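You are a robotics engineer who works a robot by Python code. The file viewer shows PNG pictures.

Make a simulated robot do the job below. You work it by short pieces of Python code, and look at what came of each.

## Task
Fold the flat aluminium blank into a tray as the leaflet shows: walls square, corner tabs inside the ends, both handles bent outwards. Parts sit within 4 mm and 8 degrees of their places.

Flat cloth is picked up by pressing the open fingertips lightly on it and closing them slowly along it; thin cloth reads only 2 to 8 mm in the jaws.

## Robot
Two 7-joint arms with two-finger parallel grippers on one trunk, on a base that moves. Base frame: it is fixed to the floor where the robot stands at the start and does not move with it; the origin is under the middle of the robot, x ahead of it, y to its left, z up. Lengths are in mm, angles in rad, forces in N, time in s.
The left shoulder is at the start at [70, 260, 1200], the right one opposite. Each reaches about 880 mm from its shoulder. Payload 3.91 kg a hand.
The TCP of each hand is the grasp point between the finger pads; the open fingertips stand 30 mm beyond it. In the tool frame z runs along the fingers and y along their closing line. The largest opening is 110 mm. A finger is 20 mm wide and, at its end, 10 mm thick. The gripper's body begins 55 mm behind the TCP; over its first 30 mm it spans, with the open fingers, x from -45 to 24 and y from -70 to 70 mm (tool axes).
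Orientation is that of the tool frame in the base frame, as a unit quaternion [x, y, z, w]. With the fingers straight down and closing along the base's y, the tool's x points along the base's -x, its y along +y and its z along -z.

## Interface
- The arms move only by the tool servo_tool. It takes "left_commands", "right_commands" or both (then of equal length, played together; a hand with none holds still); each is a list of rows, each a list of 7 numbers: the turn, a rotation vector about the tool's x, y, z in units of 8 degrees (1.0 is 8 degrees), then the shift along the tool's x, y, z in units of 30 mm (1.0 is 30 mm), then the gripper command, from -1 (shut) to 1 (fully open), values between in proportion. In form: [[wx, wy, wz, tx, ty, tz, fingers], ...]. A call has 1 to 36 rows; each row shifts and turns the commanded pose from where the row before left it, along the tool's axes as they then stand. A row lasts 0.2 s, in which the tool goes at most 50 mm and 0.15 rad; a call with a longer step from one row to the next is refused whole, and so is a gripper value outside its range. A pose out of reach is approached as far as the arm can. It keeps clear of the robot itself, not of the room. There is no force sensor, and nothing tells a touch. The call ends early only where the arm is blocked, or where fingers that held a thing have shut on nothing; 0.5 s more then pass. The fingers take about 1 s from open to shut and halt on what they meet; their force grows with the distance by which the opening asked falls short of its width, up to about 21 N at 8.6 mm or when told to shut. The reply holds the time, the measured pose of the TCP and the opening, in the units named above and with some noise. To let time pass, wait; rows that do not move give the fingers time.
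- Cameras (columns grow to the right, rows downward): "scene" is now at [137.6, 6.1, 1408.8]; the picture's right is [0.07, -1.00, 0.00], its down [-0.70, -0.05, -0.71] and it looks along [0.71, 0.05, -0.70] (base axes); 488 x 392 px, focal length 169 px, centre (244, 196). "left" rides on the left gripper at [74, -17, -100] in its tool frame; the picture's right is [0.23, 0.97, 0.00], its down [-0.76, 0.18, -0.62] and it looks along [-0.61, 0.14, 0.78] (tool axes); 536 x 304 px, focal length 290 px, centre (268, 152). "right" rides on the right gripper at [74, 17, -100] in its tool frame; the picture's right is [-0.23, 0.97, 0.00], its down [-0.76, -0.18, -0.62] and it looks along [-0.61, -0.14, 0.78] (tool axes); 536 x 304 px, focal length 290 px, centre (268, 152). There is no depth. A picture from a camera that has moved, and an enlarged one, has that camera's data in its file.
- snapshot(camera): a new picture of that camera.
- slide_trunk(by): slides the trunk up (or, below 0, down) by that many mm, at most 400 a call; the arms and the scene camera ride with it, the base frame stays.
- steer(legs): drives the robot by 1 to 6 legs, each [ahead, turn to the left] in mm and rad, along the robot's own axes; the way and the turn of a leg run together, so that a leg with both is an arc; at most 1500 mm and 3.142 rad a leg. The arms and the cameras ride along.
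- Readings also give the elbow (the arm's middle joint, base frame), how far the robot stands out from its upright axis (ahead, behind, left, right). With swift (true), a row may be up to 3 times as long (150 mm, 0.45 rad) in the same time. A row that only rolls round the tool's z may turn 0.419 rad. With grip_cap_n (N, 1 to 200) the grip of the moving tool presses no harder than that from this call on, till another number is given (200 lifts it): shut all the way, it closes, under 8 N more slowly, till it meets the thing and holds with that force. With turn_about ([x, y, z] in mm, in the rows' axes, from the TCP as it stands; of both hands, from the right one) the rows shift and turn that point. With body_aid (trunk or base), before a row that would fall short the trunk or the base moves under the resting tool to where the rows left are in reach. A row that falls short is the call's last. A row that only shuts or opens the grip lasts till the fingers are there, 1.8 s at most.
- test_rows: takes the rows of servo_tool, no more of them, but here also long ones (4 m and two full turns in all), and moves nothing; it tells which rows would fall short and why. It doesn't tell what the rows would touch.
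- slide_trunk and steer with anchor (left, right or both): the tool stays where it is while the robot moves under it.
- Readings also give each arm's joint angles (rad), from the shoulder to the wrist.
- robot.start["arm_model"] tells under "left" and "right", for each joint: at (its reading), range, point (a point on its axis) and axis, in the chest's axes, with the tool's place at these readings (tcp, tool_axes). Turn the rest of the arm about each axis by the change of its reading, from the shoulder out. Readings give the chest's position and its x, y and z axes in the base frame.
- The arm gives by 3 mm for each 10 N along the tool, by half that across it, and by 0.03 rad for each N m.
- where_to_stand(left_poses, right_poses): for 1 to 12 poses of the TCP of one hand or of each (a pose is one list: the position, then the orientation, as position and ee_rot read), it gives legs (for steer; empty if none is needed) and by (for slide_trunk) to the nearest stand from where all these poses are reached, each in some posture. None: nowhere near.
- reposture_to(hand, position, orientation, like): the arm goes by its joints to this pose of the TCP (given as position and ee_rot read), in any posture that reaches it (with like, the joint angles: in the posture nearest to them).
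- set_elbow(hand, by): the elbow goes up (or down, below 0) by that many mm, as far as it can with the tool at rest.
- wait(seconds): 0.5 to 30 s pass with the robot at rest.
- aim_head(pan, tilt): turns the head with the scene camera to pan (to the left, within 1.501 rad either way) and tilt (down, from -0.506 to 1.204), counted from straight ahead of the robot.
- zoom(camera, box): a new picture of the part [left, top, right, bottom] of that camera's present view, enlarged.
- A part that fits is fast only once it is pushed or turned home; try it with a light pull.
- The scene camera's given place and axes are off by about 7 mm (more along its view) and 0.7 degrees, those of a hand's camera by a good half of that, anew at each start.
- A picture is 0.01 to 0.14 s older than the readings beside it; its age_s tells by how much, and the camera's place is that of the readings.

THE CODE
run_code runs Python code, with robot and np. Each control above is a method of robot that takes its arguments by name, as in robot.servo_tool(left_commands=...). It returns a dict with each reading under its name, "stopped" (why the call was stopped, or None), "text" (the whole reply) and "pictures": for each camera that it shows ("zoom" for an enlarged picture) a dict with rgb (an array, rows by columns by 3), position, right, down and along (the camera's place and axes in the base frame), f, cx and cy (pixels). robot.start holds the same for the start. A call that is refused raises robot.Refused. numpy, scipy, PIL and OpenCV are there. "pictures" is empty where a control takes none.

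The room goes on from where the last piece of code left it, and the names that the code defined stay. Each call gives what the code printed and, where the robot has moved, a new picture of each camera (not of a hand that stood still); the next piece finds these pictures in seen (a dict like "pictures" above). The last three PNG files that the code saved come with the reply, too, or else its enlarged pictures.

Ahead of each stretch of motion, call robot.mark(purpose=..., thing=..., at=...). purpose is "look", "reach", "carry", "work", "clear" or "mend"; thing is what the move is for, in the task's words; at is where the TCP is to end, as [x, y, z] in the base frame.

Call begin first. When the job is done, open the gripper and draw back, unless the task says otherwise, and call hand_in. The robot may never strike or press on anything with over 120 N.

Request:
begin()

```text
The code runs in /workdir/runs/start0.
t: 0.0
left_position: [607.1, 251.5, 1121.2]
left_ee_rot: [0.0, 1.0, -0.001, 0.0]
left_gripper_width: 110.1
left_joint angles: [2.128, 0.344, -2.075, 1.262, -1.459, 0.583, 2.388]
left_elbow: [387.0, 359.7, 1379.1]
right_position: [369.5, -112.9, 1093.4]
right_ee_rot: [0.0, 1.0, 0.001, 0.0]
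right_gripper_width: 110.4
right_joint angles: [2.016, 0.33, -1.471, 2.295, -1.459, 0.473, -2.698]
right_elbow: [400.4, -356.9, 1360.3]
trunk travel left (down, up): [-710.0, 230.0]
robot x, y, heading: [-2.8, 3.2, 0.001]
stands out: [661.0, 284.0, 446.0, 423.0]
chest position: [0.2, 0.3, 1200.9]
chest axes: [[1.0, 0.0, -0.0002], [0.0, 1.0, 0.0], [0.0002, 0.0, 1.0]]
head pan, tilt: [0.068, 0.777]
at 0 s; pictures: scene, right, left
```

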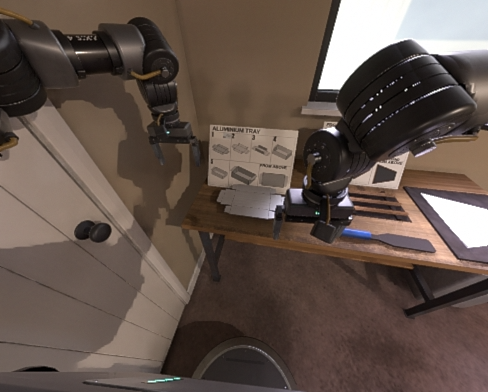

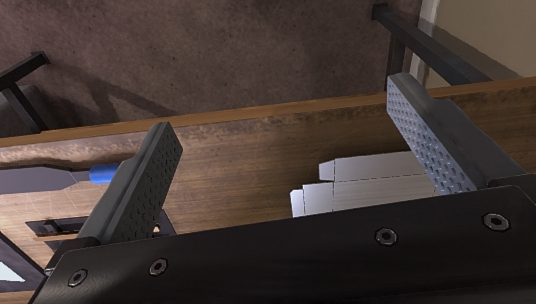

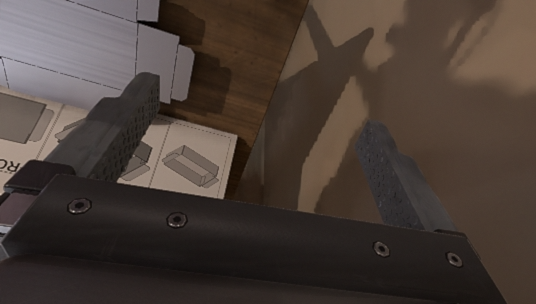

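```python
from PIL import Image
import os
def sv(p,name): Image.fromarray(p['rgb']).save(name)
r=robot.zoom(camera='scene',box=[203,117,303,197]); sv(r['pictures']['zoom'],'leaf.png'); print(r['text']); print({k:v for k,v in r['pictures']['zoom'].items() if k!='rgb'}, r['pictures']['zoom']['rgb'].shape)
r=robot.zoom(camera='scene',box=[205,165,295,235]); sv(r['pictures']['zoom'],'blank.png')
r=robot.zoom(camera='scene',box=[320,130,488,270]); sv(r['pictures']['zoom'],'rt.png')
print(robot.start.keys()); print(robot.start['arm_model'])
```

```text
4.88 times; it has an f, cx and cy of its own
{'position': array([ 137.6,    6.1, 1408.8]), 'right': array([ 0.0687, -0.9976,  0.    ]), 'down': array([-0.6993, -0.0481, -0.7132]), 'along': array([ 0.7115,  0.049 , -0.701 ]), 'f': 823.2, 'cx': 200.1, 'cy': 386.3, 'age_s': 0.04} (392, 488, 3)
dict_keys(['stopped', 'text', 't', 'left_position', 'left_ee_rot', 'left_gripper_width', 'left_joint angles', 'left_elbow', 'right_position', 'right_ee_rot', 'right_gripper_width', 'right_joint angles', 'right_elbow', 'trunk travel left (down, up)', 'robot x, y, heading', 'stands out', 'chest position', 'chest axes', 'head pan, tilt', 'pictures', 'arm_model'])
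{'left': {'at': [2.12668, 0.34453, -2.07467, 1.26205, -1.45997, 0.58277, 2.38726], 'range': [[-1.15192, 2.96706], [-0.40143, 2.56563], [-2.56563, 2.56563], [0.03491, 2.51327], [-1.46608, 1.46608], [-2.00713, 2.00713], [-3.00197, 3.00197]], 'point': [[69.8, 187.7, 0.1], [69.8, 260.1, 0.1], [160.5, 298.4, 56.5], [388.0, 362.3, 180.3], [575.1, 221.6, 176.2], [606.2, 250.8, 111.5], [606.3, 250.8, 56.5]], 'axis': [[0.0, -1.0, 0.0], [-0.5279, 0.0, 0.8493], [-0.7994, -0.3377, -0.4969], [0.3238, 0.4545, -0.8298], [-0.6078, -0.5722, -0.5506], [-0.6848, 0.7287, -0.0014], [-0.0012, 0.0008, 1.0]], 'slides': [False, False, False, False, False, False, False], 'tcp': [606.5, 250.7, -78.5], 'tool_axes': [[-1.0, 0.0, -0.0012], [0.0, 1.0, -0.0008], [0.0012, -0.0008, -1.0]]}, 'right': {'at': [2.01516, 0.33022, -1.47044, 2.29546, -1.45997, 0.47386, -2.69898], 'range': [[-1.15192, 2.96706], [-0.40143, 2.56563], [-2.56563, 2.56563], [0.03491, 2.51327], [-1.46608, 1.46608], [-2.00713, 2.00713], [-3.00197, 3.00197]], 'point': [[69.8, -187.8, 0.1], [69.8, -260.2, 0.1], [166.7, -297.0, 46.3], [400.6, -353.7, 161.1], [337.3, -128.5, 152.5], [369.3, -113.3, 83.5], [369.3, -113.3, 28.5]], 'axis': [[0.0, -1.0, 0.0], [0.43, 0.0, -0.9028], [0.854, -0.3243, 0.4068], [-0.4572, -0.0948, 0.8843], [0.804, 0.381, 0.4565], [-0.4285, 0.9036, 0.0004], [0.0, 0.0005, -1.0]], 'slides': [False, False, False, False, False, False, False], 'tcp': [369.3, -113.2, -106.5], 'tool_axes': [[-1.0, -0.0002, 0.0], [-0.0002, 1.0, 0.0005], [0.0, 0.0005, -1.0]]}}
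at 0 s; pictures: leaf.png, blank.png, rt.png
```

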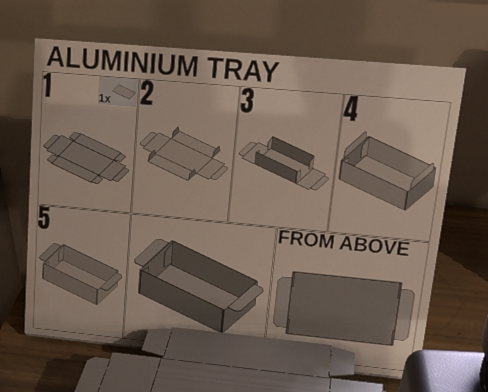

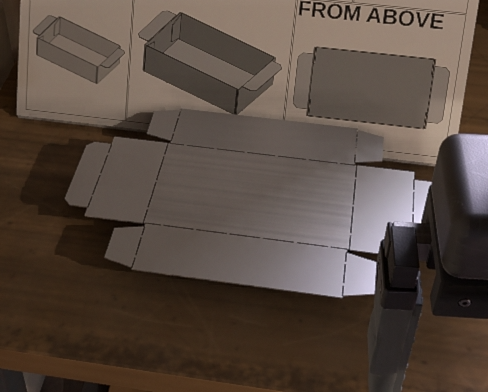

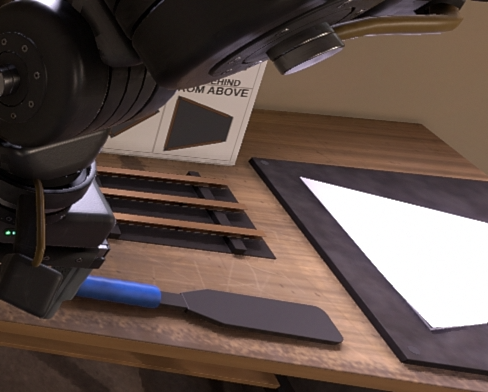

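```python
def zz(cam,box,name,scale=2):
    r=robot.zoom(camera=cam,box=box); p=r['pictures']['zoom']
    im=Image.fromarray(p['rgb']); im=im.resize((im.width*scale,im.height*scale),Image.LANCZOS); im.save(name)
    return p
a=zz('scene',[205,125,256,166],'l1.png')
a=zz('scene',[250,128,301,169],'l2.png')
a=zz('scene',[205,152,265,200],'l3.png')
```

```text
at 0 s; pictures: l1.png, l2.png, l3.png
```

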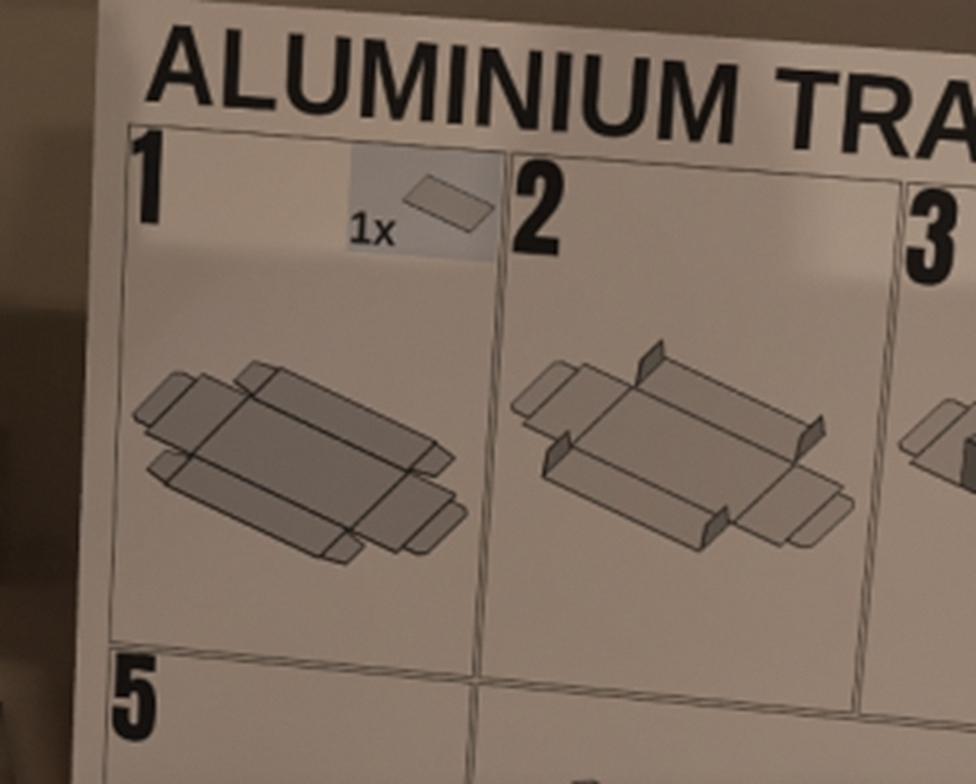

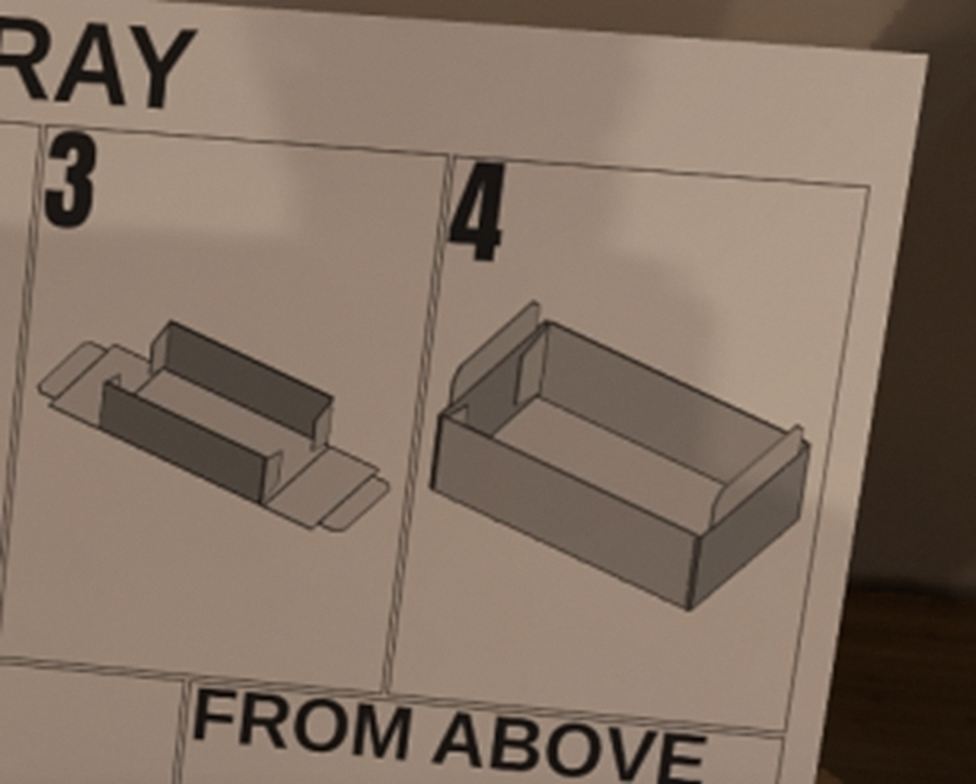

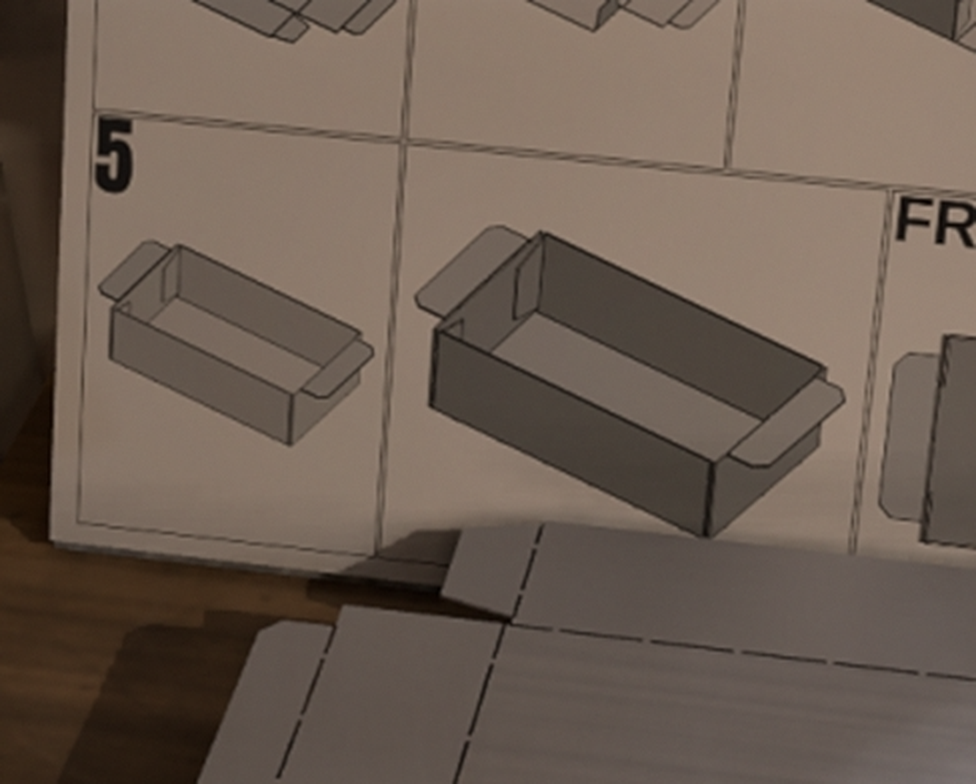

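```python
pl=zz('left',[0,0,268,152],'hl.png')
pr=zz('right',[270,130,450,232],'hr.png')
ps=zz('scene',[209,170,290,235],'s.png')
for p in (pl,pr,ps): print({k:v for k,v in p.items() if k!='rgb'},p['rgb'].shape)
```

```text
{'position': array([ 532.7,  234. , 1221.5]), 'right': array([-0.2277,  0.9738, -0.0016]), 'down': array([0.761 , 0.1789, 0.6235]), 'along': array([ 0.6074,  0.1409, -0.7817]), 'f': 579.6, 'cx': 536.0, 'cy': 304.0, 'age_s': 0.017} (304, 536, 3)
{'position': array([ 296.4,  -96.2, 1195.4]), 'right': array([2.269e-01, 9.739e-01, 1.000e-04]), 'down': array([ 0.7617, -0.1775,  0.6232]), 'along': array([ 0.607 , -0.1413, -0.782 ]), 'f': 863.0, 'cx': -6.0, 'cy': 65.6, 'age_s': 0.043} (304, 536, 3)
{'position': array([ 137.6,    6.1, 1408.8]), 'right': array([ 0.0687, -0.9976,  0.    ]), 'down': array([-0.6993, -0.0481, -0.7132]), 'along': array([ 0.7115,  0.049 , -0.701 ]), 'f': 1016.3, 'cx': 210.9, 'cy': 156.8, 'age_s': 0.04} (392, 488, 3)
at 0 s; pictures: hl.png, hr.png, s.png
```

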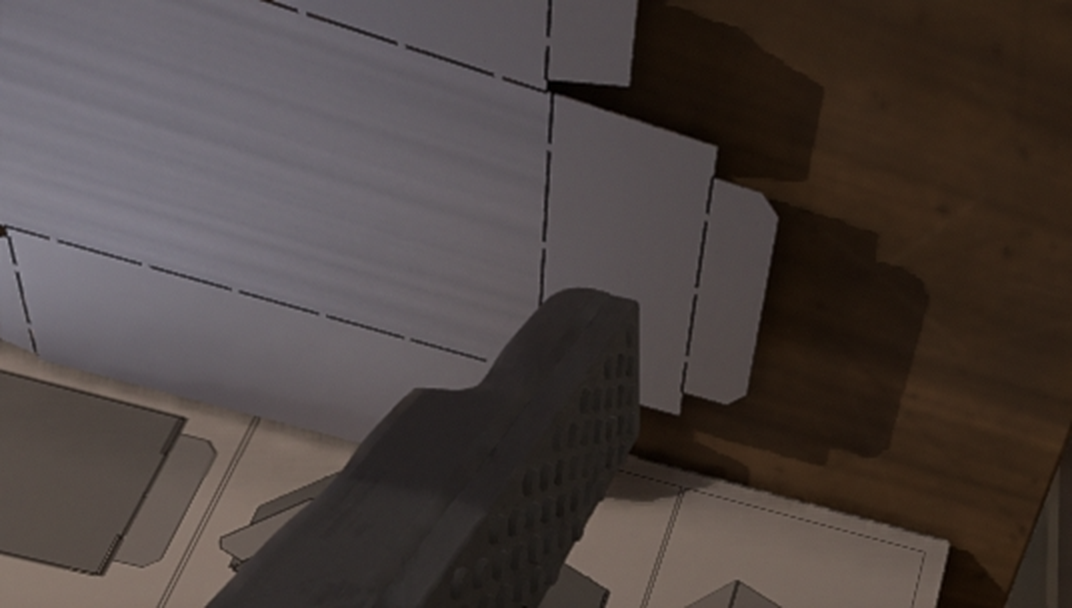

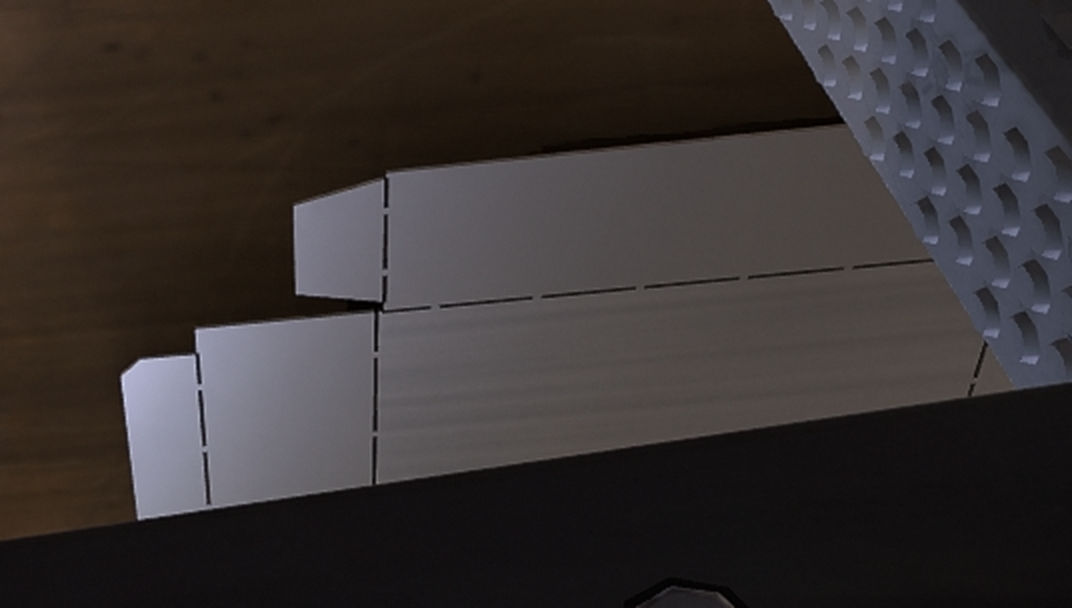

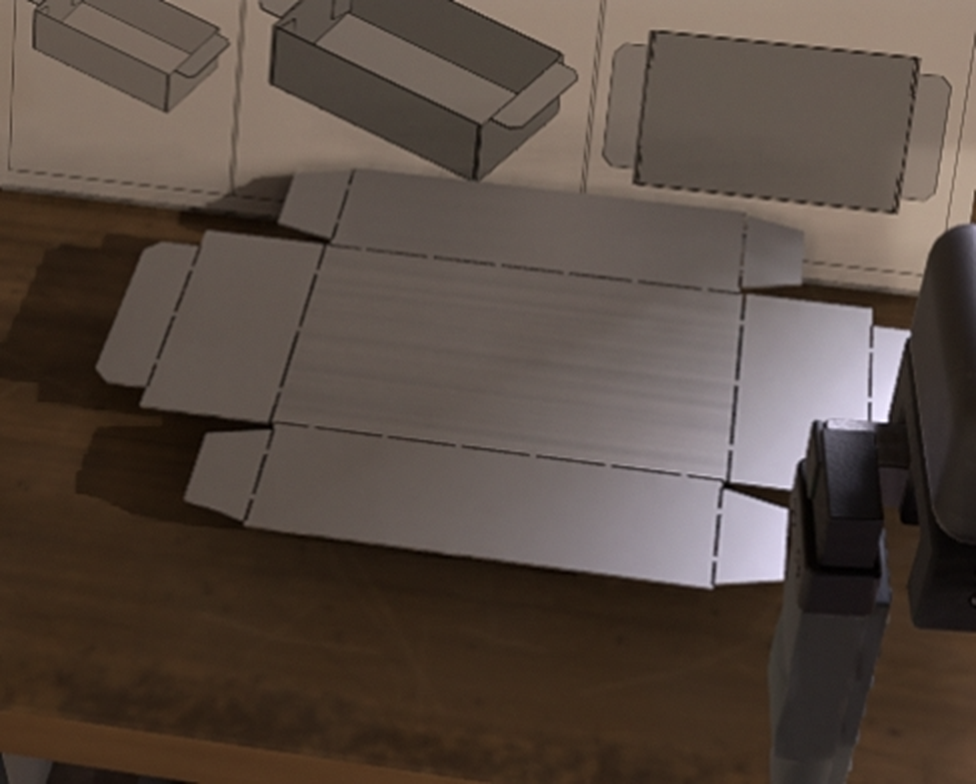

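```python
def ray(p,u,v,s=2):
    u=u/s; v=v/s
    d=p['along']+p['right']*(u-p['cx'])/p['f']+p['down']*(v-p['cy'])/p['f']
    return np.array(p['position'],float), d/np.linalg.norm(d)
def tri(*rs):
    A=np.zeros((3,3));b=np.zeros(3)
    for o,d in rs:
        M=np.eye(3)-np.outer(d,d);A+=M;b+=M@o
    x=np.linalg.solve(A,b)
    return x.round(1),[round(float(np.linalg.norm(np.cross(x-o,d))),1) for o,d in rs]
def onz(p,u,v,z,s=2):
    o,d=ray(p,u,v,s); return (o+d*(z-o[2])/d[2]).round(1)
print('NL',tri(ray(ps,272,424),ray(pl,550,92)))
print('FR',tri(ray(ps,742,293),ray(pl,5,228)))
print('Lend near',tri(ray(ps,141,405),ray(pl,717,147)))
print('Lend far',tri(ray(ps,204,231),ray(pl,680,415)))
print('NR',tri(ray(ps,726,483),ray(pr,380,311)))
print('NR outer',tri(ray(ps,713,588),ray(pr,387,173)))
print('tab NL inner',tri(ray(ps,206,433),ray(pl,631,86)))
print('leaflet BL', tri(ray(a,50,542),ray(pl,949,541)))
print('shadow handle', tri(ray(ps,42,238),ray(pl,860,458)))
p1=zz('scene',[150,170,310,298],'t1.png')
p2=zz('right',[0,60,536,304],'t2.png')
p3=zz('left',[0,0,400,227],'t3.png')
```

```text
NL (array([667.1,  97.5, 828. ]), [4.6, 4.6])
FR (array([754.7, -86.6, 827.9]), [4.9, 4.9])
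Lend near (array([672.8, 149.9, 828. ]), [4.1, 4.1])
Lend far (array([776.2, 140.4, 828.1]), [4.7, 4.7])
NR (array([590.9, -67.8, 899.7]), [7.7, 7.7])
NR outer (array([555.6, -62.5, 890.1]), [8.4, 8.4])
tab NL inner (array([659.8, 122.5, 828.3]), [4.1, 4.1])
leaflet BL (array([833.9, 250.8, 797.3]), [4.1, 4.1])
shadow handle (array([785.2, 211.1, 814.5]), [8.2, 8.2])
at 0 s; pictures: t1.png, t2.png, t3.png
```

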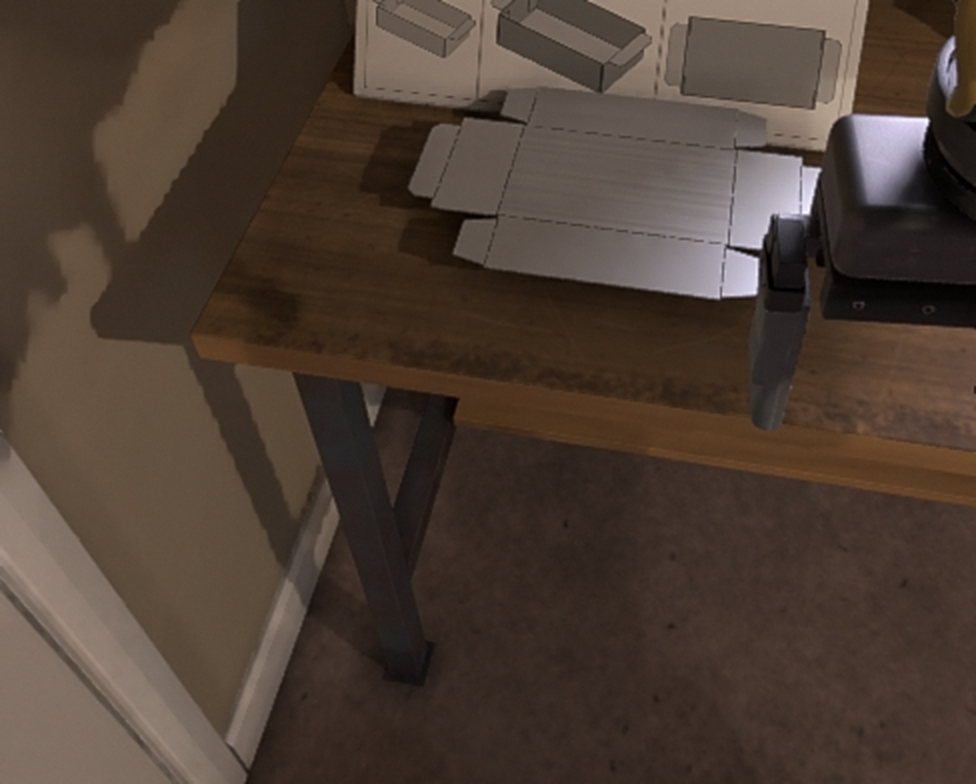

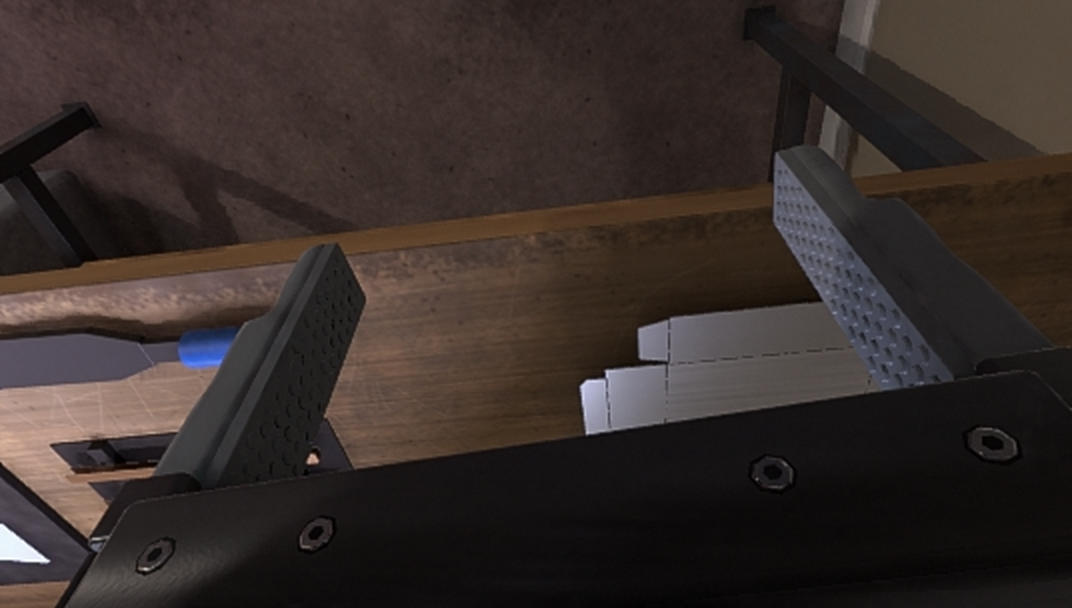

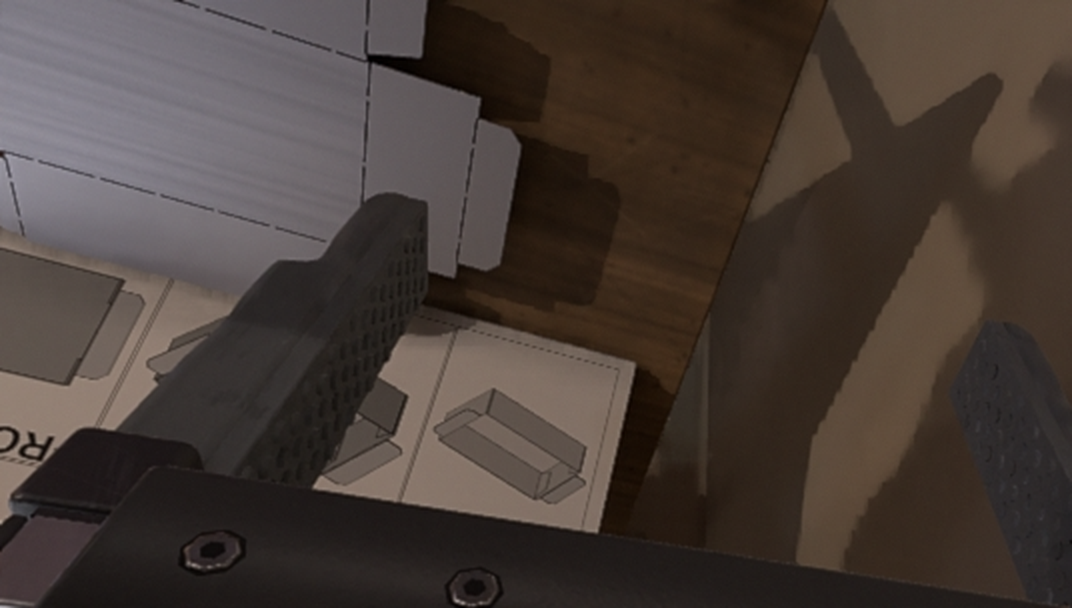

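```python
pts=dict(NL=(272,424),FL=(328,244),FR=(742,293),NR=(726,483),NLo=(245,525),NRo=(713,588),FLo=(354,170),FRo=(746,212),LeN=(141,405),LeF=(204,231),ReF=(872,309),tNLi=(206,433),tNLo=(184,500),tFLi=(278,223),tFLo=(296,172),tFRi=(802,286),tFRo=(804,231),hLN=(96,368),hLF=(146,249))
for k,v in pts.items(): print(k,onz(ps,*v,828))
print('left cam')
for k,v in dict(NL=(550,92),FR=(5,228),LeN=(717,147),LeF=(680,415),hLN=(778,217),hLF=(746,396),tNLi=(631,86),hbN=(714,178),hbF=(686,393)).items(): print(k,onz(pl,*v,828))
print('right cam')
for k,v in dict(NR=(380,311),NRo=(387,173),ReN=(196,328),tNRo=(294,206),tNRi=(296,294),hRN=(121,377)).items(): print(k,onz(pr,*v,828))
print('table',onz(p1,192,333,793),onz(p1,975,450,793),onz(p1,345,55,793), onz(p3,828,2,793), onz(p3,615,535,793),onz(p2,1070,176,793),onz(p2,0,296,793))
print('wall floor',onz(p1,248,770,0),onz(p1,335,520,0),onz(p1,385,410,0))
S=robot.start['pictures']['scene']
print(onz(S,190,303,0,1),onz(S,165,365,0,1))
print('leaflet',onz(p1,354,96,793),onz(p1,822,152,793))
p4=zz('scene',[0,0,488,392],'full.png')
```

```text
NL [662.4 100.2 828. ]
FL [766.2  89.1 828. ]
FR [748.2 -84.  828. ]
NR [644.4 -73.6 828. ]
NLo [611.7 104.1 828. ]
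NRo [594.3 -67.  828. ]
FLo [814.8  82.6 828. ]
FRo [798.8 -87.9 828. ]
LeN [668.9 152.4 828. ]
LeF [770.7 142.5 828. ]
ReF [ 742.4 -136.6  828. ]
tNLi [656. 125. 828.]
tNLo [622.1 128.3 828. ]
tFLi [777.9 111.7 828. ]
tFLo [811.7 107.8 828. ]
tFRi [ 754.1 -109.   828. ]
tFRo [ 788.2 -112.   828. ]
hLN [687.5 173.6 828. ]
hLF [757.8 165.3 828. ]
left cam
NL [670.7  93.8 828. ]
FR [759.5 -91.3 828. ]
LeN [675.9 146.6 828. ]
LeF [780.7 137.  828. ]
hLN [694.8 168.  828. ]
hLF [766.6 161.2 828. ]
tNLi [662.9 119.1 828. ]
hbN [686.4 146.1 828. ]
hbF [770.6 139.  828. ]
right cam
NR [674.5 -64.7 828. ]
NRo [621.2 -58.1 828. ]
ReN [ 669.1 -119.   828. ]
tNRo [627.4 -84.7 828. ]
tNRi [661.8 -88.2 828. ]
hRN [ 684.8 -144.7  828. ]
table [564.2 314.2 793. ] [ 507.3 -235.5  793. ] [890.3 276.1 793. ] [601.5 305.9 793. ] [1014.2  260.1  793. ] [579.9 251.8 793. ] [ 493.2 -625.2  793. ]
wall floor [482.8 427.3   0. ] [806.2 396.4   0. ] [990.4 360.6  -0. ]
[438.  418.7   0. ] [116.5 471.9   0. ]
leaflet [832.2 254.4 793. ] [ 787.4 -163.6  793. ]
at 0 s; pictures: full.png
```

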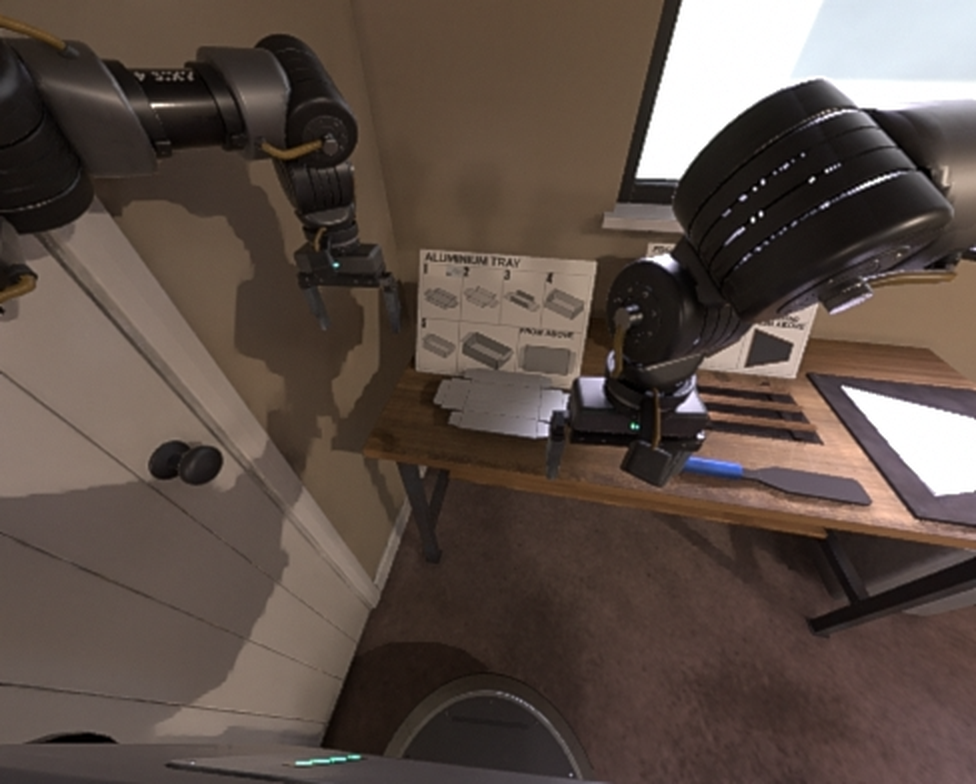

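```python
g1=zz('scene',[266,172,366,252],'g1.png')
g2=zz('scene',[135,108,216,173],'g2.png')
g3=zz('right',[0,0,536,304],'g3.png')
```

```text
at 0 s; pictures: g1.png, g2.png, g3.png
```

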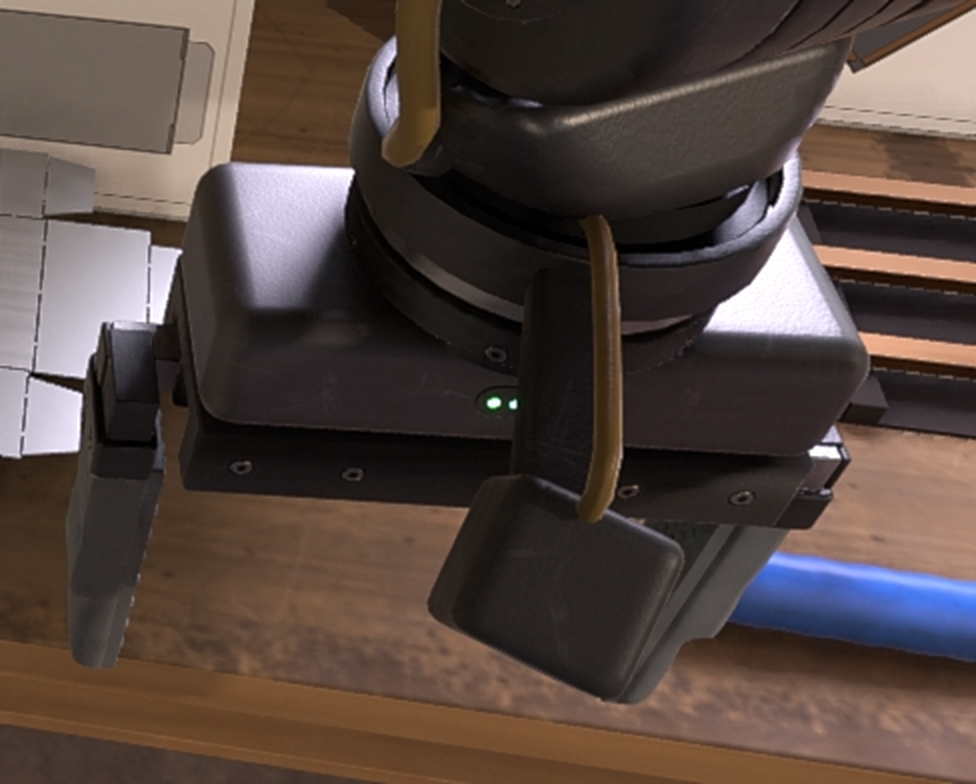

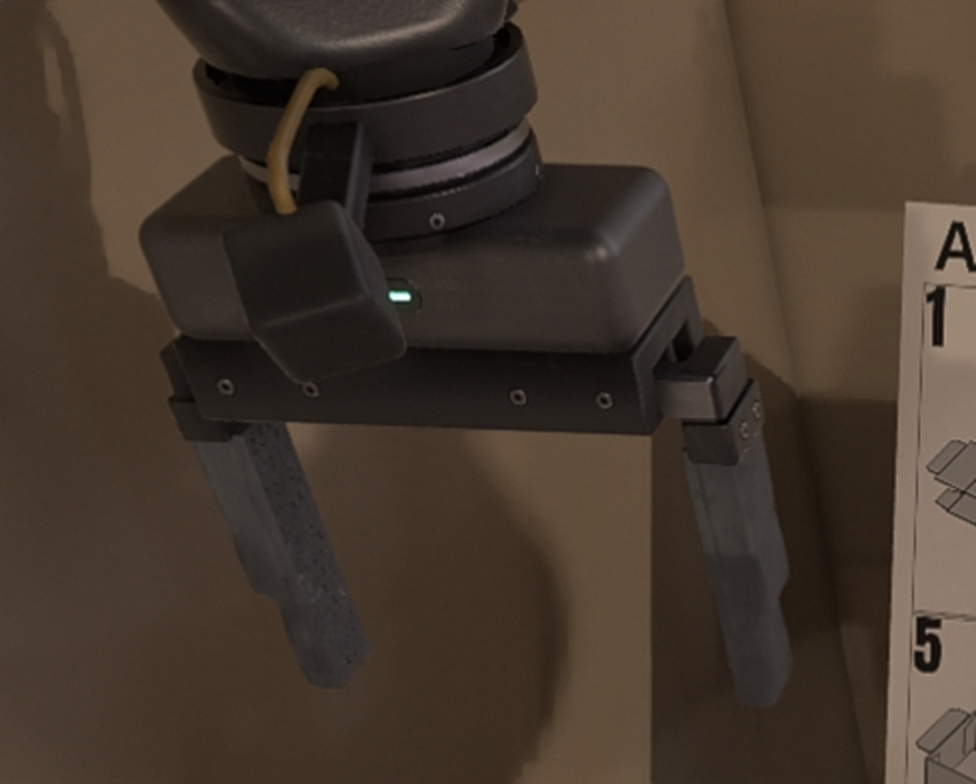

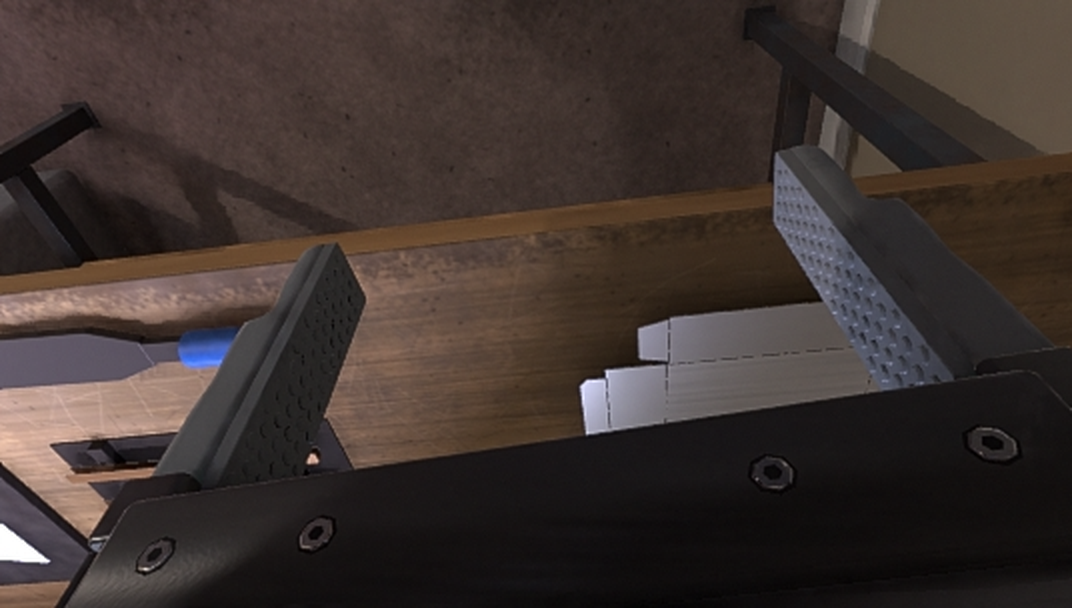

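```python
f1=zz('right',[350,60,536,210],'f1.png')
f2=zz('right',[40,110,226,260],'f2.png')
f3=zz('scene',[255,200,311,245],'f3.png')
```

```text
at 0 s; pictures: f1.png, f2.png, f3.png
```

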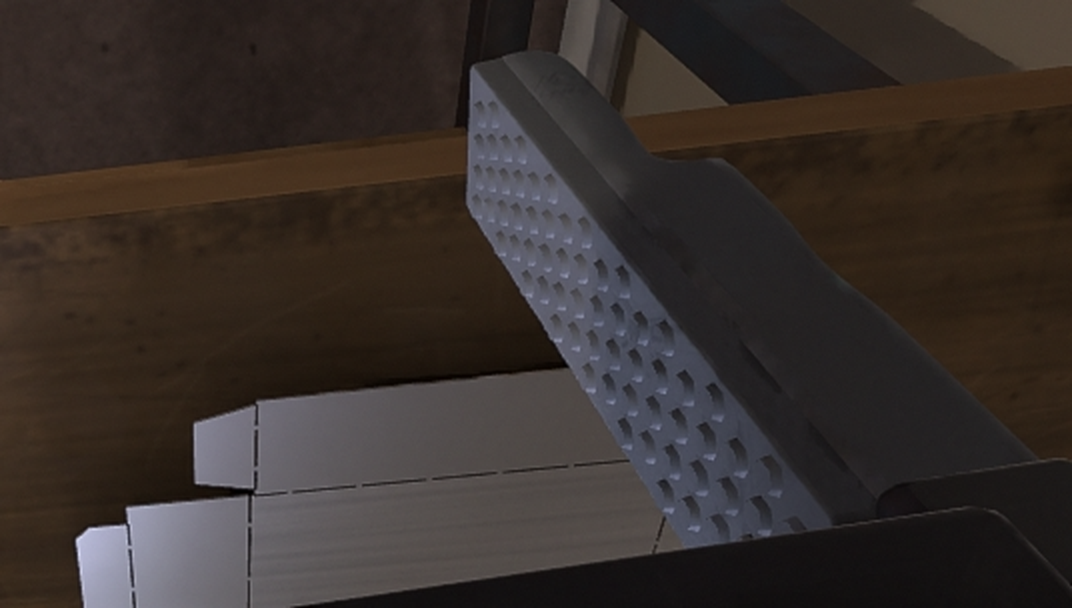

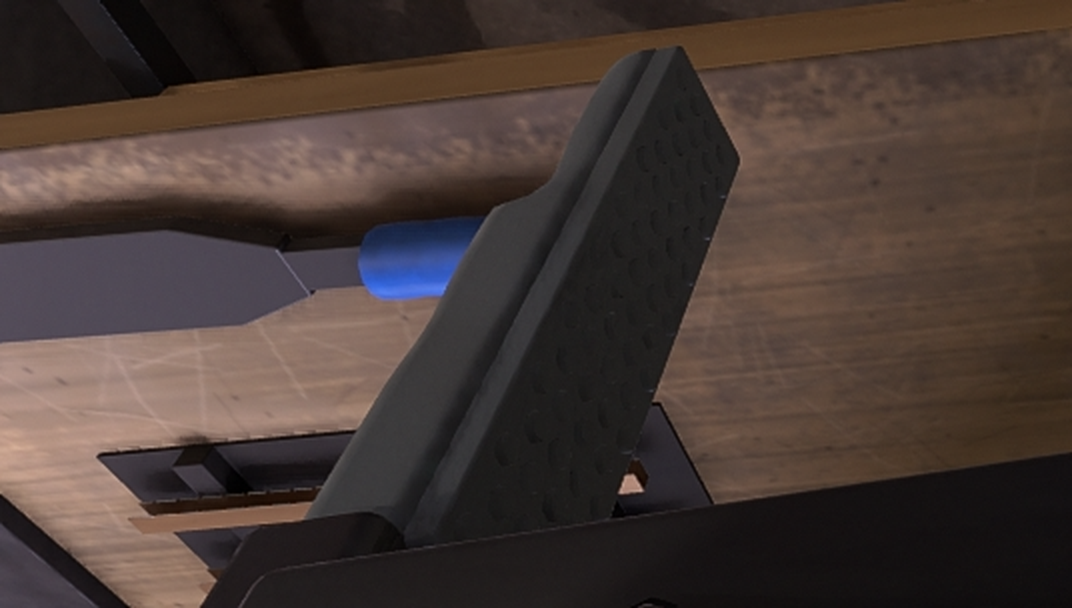

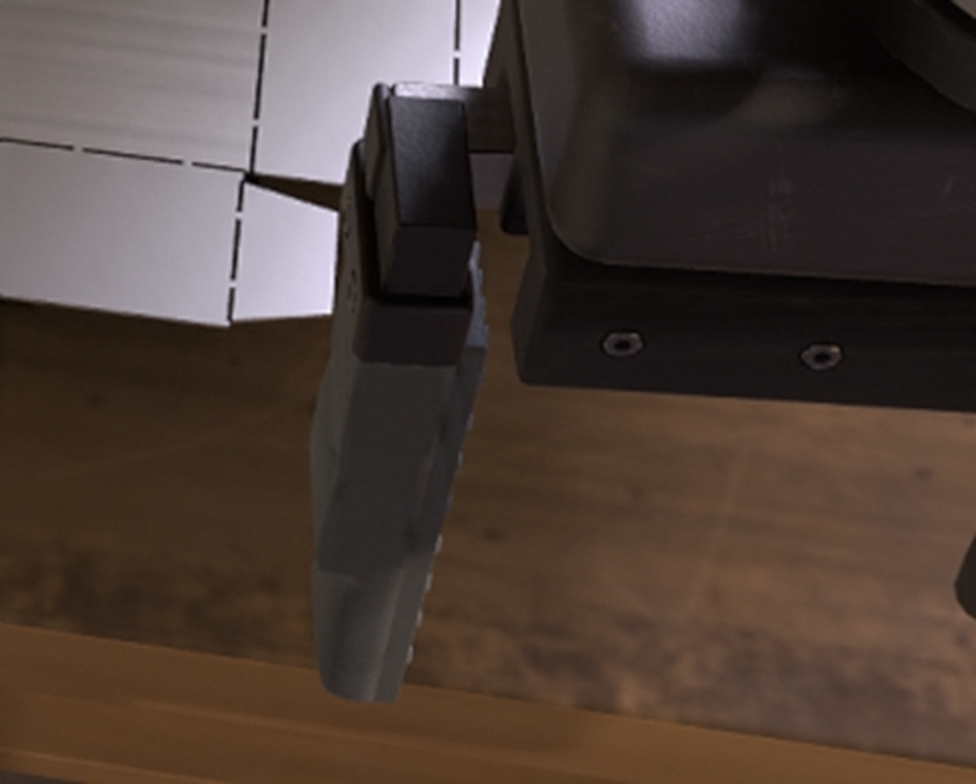

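```python
from scipy.spatial.transform import Rotation as Rot, Slerp
from scipy.optimize import least_squares
import cv2
ST=robot.start
def pose(st,h): return np.array(st[h+'_position'],float), Rot.from_quat(st[h+'_ee_rot']).as_matrix()
def camR(p):
    M=np.array([p['right'],p['down'],p['along']]).T
    U,_,Vt=np.linalg.svd(M); return U@Vt
def proj(p,X,e=np.zeros(6),s=2):
    R0=camR(p); R=R0@Rot.from_rotvec(e[3:]).as_matrix(); o=np.array(p['position'])+R0@e[:3]
    c=(np.atleast_2d(X)-o)@R
    return np.stack([(p['cx']+p['f']*c[:,0]/c[:,2])*s,(p['cy']+p['f']*c[:,1]/c[:,2])*s],1)
P,R=pose(ST,'right')
for t in ([10,55,30],[-10,55,30],[10,65,30]): print(t,proj(f1,P+R@t),proj(f3,P+R@t))
for t in ([10,-55,30],[-10,-55,30]): print(t,proj(f2,P+R@t))
P,R=pose(ST,'left')
for t in ([10,55,30],[-10,55,30],[10,-55,30],[-10,-55,30]): print(t,proj(g2,P+R@t),proj(p3,P+R@t))
g4=zz('left',[0,0,536,304],'g4.png')
im=np.array(Image.open('g4.png')).astype(float); Image.fromarray((255*(im/255)**0.6).astype(np.uint8)).save('g4.png')
```

```text
[10, 55, 30] [[431.9100945   19.43340297]] [[394.02715771 627.80841421]]
[-10, 55, 30] [[431.33193858 169.16385484]] [[383.58124494 503.6531803 ]]
[10, 65, 30] [[5.21638593e+02 2.98798859e-01]] [[319.51960498 623.30661451]]
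[10, -55, 30] [[653.82066805   3.3315404 ]]
[-10, -55, 30] [[718.15057587 124.8725662 ]]
[10, 55, 30] [[347.93722826 667.48638264]] [[1005.50547198  307.9346062 ]]
[-10, 55, 30] [[376.50801412 628.0251635 ]] [[962.4865082  387.60640801]]
[10, -55, 30] [[737.52116848 682.27069546]] [[425.65981252 184.59151039]]
[-10, -55, 30] [[756.69406015 642.06056576]] [[425.75641269 282.85057231]]
at 0 s; pictures: g4.png
```

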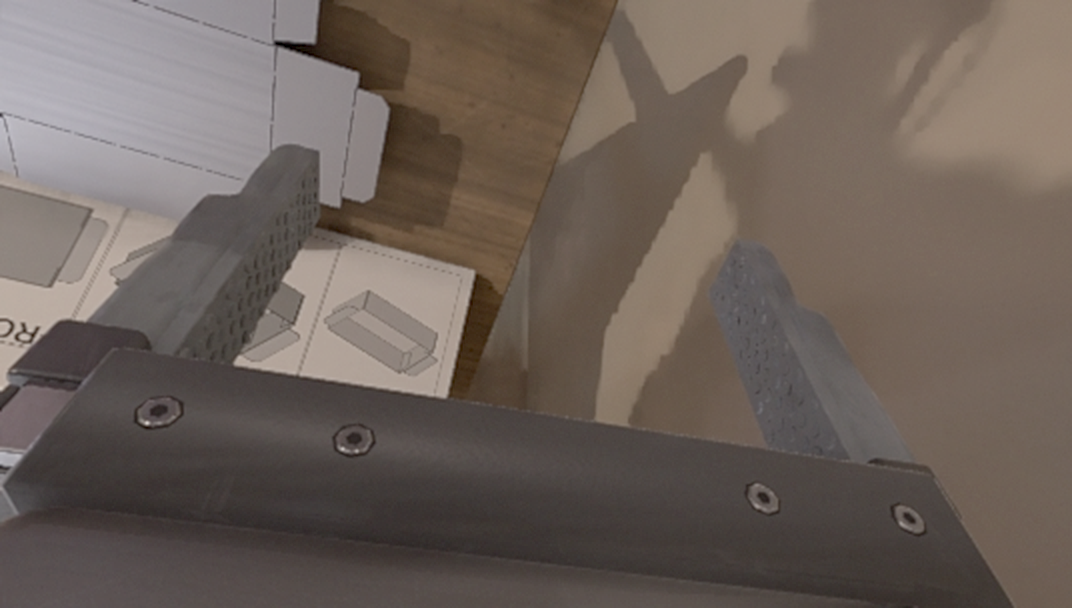

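```python
prior=dict(cx=(712,50),cy=(5,50),cz=(830,50),yaw=(-0.1,0.2),a=(52,9),b=(88,9),hs=(50,9),he=(53,9),bt=(87,9),tl=(24,9),ti=(62,9),to=(97,9),hl=(23,9),hw=(42,9),hc=(6,9),ae=(52,9),
  sx=(20,10),sy1=(42,10),sy2=(23,10),sz=(-65,10),tx=(10,0.7),tz=(30,0.7),ty=(0,0.7))
for c,sp,sr in(('scene',5,0.009),('left',3,0.005),('right',3,0.005)):
    for i in range(6): prior[c+str(i)]=(0,(sp*(1.5 if i==2 else 1)) if i<3 else sr)
def ce(q,c): return np.array([q[c+str(i)] for i in range(6)])
def bpt(q,n):
    k,c=n.split('_'); sx=-1 if c[0]=='N' else 1; sy=1 if c[1]=='L' else -1
    x,y=dict(f=(q['a'],q['b']),so=(q['a']+q['hs'],q['bt']),eo=(q['ae'],q['b']+q['he']),ti=(q['ti'],q['bt']+q['tl']),to=(q['to'],q['bt']+q['tl']),
      ht=(q['hw']-q['hc'],q['b']+q['he']+q['hl']),hs=(q['hw'],q['b']+q['he']+q['hl']-q['hc']),hb=(q['hw'],q['b']+q['he']))[k]
    return np.array([sx*x,sy*y,0])
def Rz(a): return Rot.from_rotvec([0,0,a]).as_matrix()
def B2W(q,X): return np.array([q['cx'],q['cy'],q['cz']])+np.asarray(X)@Rz(q['yaw']).T
OBS=[]
def addb(cam,p,d,sig=2.0):
    for n,uv in d.items(): OBS.append((cam,p,np.array(uv,float),(lambda q,n=n:B2W(q,bpt(q,n))),sig,n))
def addt(cam,p,st,h,d,sig=2.0):
    P,R=pose(st,h); w=st[h+'_gripper_width']/2
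    for n,uv in d.items():
        def f(q,n=n):
            if n[0]=='s': t=[q['sx'],{'s++':q['sy1'],'s+':q['sy2'],'s-':-q['sy2'],'s--':-q['sy1']}[n],q['sz']]
            else: t=[q['tx']*(1 if n[1]=='+' else -1),(w+q['ty'])*(1 if n[2]=='+' else -1),q['tz']]
            return P+R@np.array(t)
        OBS.append((cam,p,np.array(uv,float),f,sig,h+n))
addb('scene',ps,dict(f_NL=(272,424),f_FL=(328,244),f_FR=(742,293),f_NR=(726,483),so_NL=(245,525),so_NR=(713,588),so_FL=(354,170),so_FR=(746,212),eo_NL=(141,405),eo_FL=(204,231),eo_FR=(872,309),ti_NL=(206,433),to_NL=(184,500),ti_FL=(278,223),to_FL=(296,172),ti_FR=(802,286),to_FR=(804,231),ht_NL=(96,368),ht_FL=(146,249)))
addb('left',pl,dict(f_NL=(550,92),f_FR=(5,228),eo_NL=(717,147),eo_FL=(680,415),ht_NL=(778,217),ht_FL=(746,396),ti_NL=(631,86),hb_NL=(714,178),hb_FL=(686,393),hs_NL=(763,194),hs_FL=(729,404)))
addb('right',pr,dict(f_NR=(378,311),so_NR=(387,173),eo_NR=(196,328),to_NR=(294,206),ti_NR=(296,294),ht_NR=(121,377),hs_NR=(139,359)))
addt('right',g3,ST,'right',{'s++':(991,443),'s+':(772,473),'s-':(317,534),'s--':(155,555)})
addt('right',f1,ST,'right',{'t++':(471,65),'t-+':(467,205)},5)
addt('right',f2,ST,'right',{'t+-':(681,46),'t--':(740,160)},5)
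addt('left',g4,ST,'left',{'s--':(159,411),'s-':(354,439),'s+':(763,498),'s++':(909,518)})
addt('left',g4,ST,'left',{'t+-':(319,151),'t--':(320,220),'t++':(738,240),'t-+':(709,294)},3)
addt('scene',g1,ST,'right',{'s++':(240,467),'s+':(352,474),'s-':(628,491),'s--':(741,498)},3)
addt('scene',g2,ST,'left',{'s++':(225,386),'s+':(310,389),'s-':(518,397),'s--':(604,400)})
addt('scene',f3,ST,'right',{'t++':(397,702)},5)
addt('scene',g2,ST,'left',{'t++':(343,687),'t-+':(369,650)},4)
def fit(show=True):
    keys=list(prior); m=np.array([prior[k][0] for k in keys],float); sd=np.array([prior[k][1] for k in keys],float)
    def res(z):
        q=dict(zip(keys,m+z*sd))
        return np.concatenate([z]+[(proj(p,f(q),ce(q,c))[0]-uv)/s for c,p,uv,f,s,n in OBS])
    o=least_squares(res,np.zeros(len(keys)))
    q=dict(zip(keys,m+o.x*sd)); C=np.linalg.inv(o.jac.T@o.jac)
    if show:
        print('; '.join(f"{k} {q[k]:.4g}±{np.sqrt(C[i,i])*sd[i]:.2g}" for i,k in enumerate(keys)))
        rr=o.fun[len(keys):].reshape(-1,2); print('rms',rr.std(),[(OBS[i][0],OBS[i][5],rr[i].round(1)) for i in np.argsort(-np.abs(rr).max(1))[:5]])
    return q
Q=fit()
```

```text
cx 701.4±1.8; cy 10.61±0.62; cz 848.9±1.9; yaw -0.09441±0.0019; a 50.79±0.4; b 84.48±0.35; hs 49.51±0.56; he 51.02±0.41; bt 82.96±0.38; tl 24.3±0.4; ti 60.04±0.48; to 92.75±0.61; hl 21.83±0.38; hw 40.31±0.36; hc 5.742±0.35; ae 50.4±0.43; sx 22.86±0.6; sy1 46.12±0.23; sy2 25.31±0.15; sz -63.23±0.99; tx 9.672±0.25; tz 29.93±0.67; ty 0.3875±0.34; scene0 2.337±0.97; scene1 -2.418±1.3; scene2 9.233±1.1; scene3 0.01137±0.0025; scene4 -0.005335±0.0019; scene5 -0.007651±0.0012; left0 1.633±0.31; left1 -0.3793±0.64; left2 -6.768±1; left3 0.003683±0.0033; left4 -0.001404±0.0024; left5 0.0001046±0.0021; right0 -4.675±0.27; right1 -4.413±0.59; right2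 0.2032±1; right3 0.004586±0.0025; right4 0.003818±0.0021; right5 0.0007417±0.0022
rms 0.35641731099409873 [('left', 'hb_FL', array([-1.2, -0.5])), ('scene', 'eo_FL', array([ 1. , -0.2])), ('scene', 'so_FL', array([ 0.4, -0.9])), ('scene', 'ht_FL', array([-0.9,  0.4])), ('left', 'leftt--', array([ 0.2, -0.8]))]
at 0 s; pictures: none, as the robot has not moved
```

```python
def cray(c,p,u,v,s=2):
    e=ce(Q,c); R0=camR(p); R=R0@Rot.from_rotvec(e[3:]).as_matrix(); o=np.array(p['position'])+R0@e[:3]
    d=R@np.array([(u/s-p['cx'])/p['f'],(v/s-p['cy'])/p['f'],1]); return o,d/np.linalg.norm(d)
def conz(c,p,u,v,z,s=2):
    o,d=cray(c,p,u,v,s); return (o+d*(z-o[2])/d[2])
def W2B(X,q=None):
    q=q or Q; return (np.asarray(X)-np.array([q['cx'],q['cy'],q['cz']]))@Rz(q['yaw'])
np.set_printoptions(precision=2,suppress=True,linewidth=160)
x=tri(cray('scene',a,50,541),cray('left',pl,949,541)); print('leaf BL',x,W2B(x[0]))
x=tri(cray('scene',ps,76,490),cray('left',pl,824,88)); print('shadow tab',x,W2B(x[0]))
x=tri(cray('scene',ps,92,428),cray('left',pl,808,180)); print('shadow tab',x,W2B(x[0]))
for nm,u1,u2 in (('tray5 corner',(290,445),(541,504)),('tray5 top',(178,245),(493,389)),('frame',(379,555),(456,329))):
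    x=tri(cray('scene',a,*u1),cray('left',p3,*u2)); print(nm,x,W2B(x[0]))
x=tri(cray('scene',a,290,445),cray('left',p3,493,389)); print(x,W2B(x[0]))
x=tri(cray('scene',a,178,245),cray('left',p3,539,501)); print(x,W2B(x[0]))
for z in (808,):
    print('table',[W2B(conz(*v,z)) for v in (('scene',p1,192,333),('scene',p1,975,450),('left',p3,828,2),('right',p2,1070,176),('right',p2,0,296))])
    print('leaflet BR',W2B(conz('scene',p1,822,152,z)))
    print('spatula',W2B(conz('right',p2,240,345,z+10)),'rack',W2B(conz('right',p2,328,419,z)),W2B(conz('right',p2,50,445,z)))
print('wall',[W2B(conz('scene',p1,*v,0)) for v in ((248,770),(335,520))],[W2B(conz('scene',p4,*v,0)) for v in ((380,606),(330,730))],W2B(conz('right',p2,840,2,0)),W2B(conz('right',p2,820,140,0)))
print('robot',W2B([0,0,0]),'left elbow',W2B(ST['left_elbow']))
for uv in ((420,250),(597,261)):
    o,d=cray('scene',p4,*uv); print([W2B(o+d*t) for t in (800,830,860,890)])
```

```text
leaf BL (array([814.6, 246.8, 824.9]), [0.1, 0.1]) [ 90.47 245.81 -23.97]
shadow tab (array([648.8, 176. , 815.1]), [0.6, 0.6]) [-67.92 159.7  -33.77]
shadow tab (array([678.8, 174.6, 818.7]), [0.2, 0.2]) [-37.92 161.13 -30.17]
tray5 corner (array([1016.8,  201.2,  736.8]), [23.5, 23.5]) [ 296.06  219.47 -112.07]
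tray5 top (array([741.8, 180.2, 981. ]), [12.7, 12.7]) [ 24.27 172.64 132.13]
frame (array([811. , 137.4, 829.9]), [0.4, 0.4]) [ 97.2  136.56 -18.97]
(array([828.1, 166.9, 859.3]), [0.2, 0.2]) [111.44 167.54  10.43]
(array([866.5, 205.6, 906.8]), [0.3, 0.3]) [146.02 209.69  57.93]
table [array([-162.63,  283.45,  -40.87]), array([-162.53, -255.59,  -40.87]), array([-134.78,  281.78,  -40.87]), array([-160.62,  210.25,  -40.87]), array([-164.66, -628.56,  -40.87])]
leaflet BR [ 105.26 -158.09  -40.87]
spatula [ -93.54 -447.58  -30.87] rack [  21.19 -413.02  -40.87] [  21.07 -713.61  -40.87]
wall [array([-236.51,  396.  , -848.87]), array([  89.8 ,  399.91, -848.87])] [array([-280.24,  382.68, -848.87]), array([-605.05,  401.03, -848.87])] [ -96.48  386.07 -848.87] [ 174.44  394.35 -848.87]
robot [-697.24  -76.68 -848.87] left elbow [-345.87  317.9   530.23]
[array([146.04, 210.73, 272.68]), array([172.23, 220.83, 262.08]), array([198.41, 230.93, 251.49]), array([224.6 , 241.03, 240.9 ])]
[array([ 183.91, -165.16,  260.78]), array([ 211.51, -169.16,  249.74]), array([ 239.12, -173.15,  238.7 ]), array([ 266.73, -177.15,  227.66])]
at 0 s; pictures: none, as the robot has not moved
```

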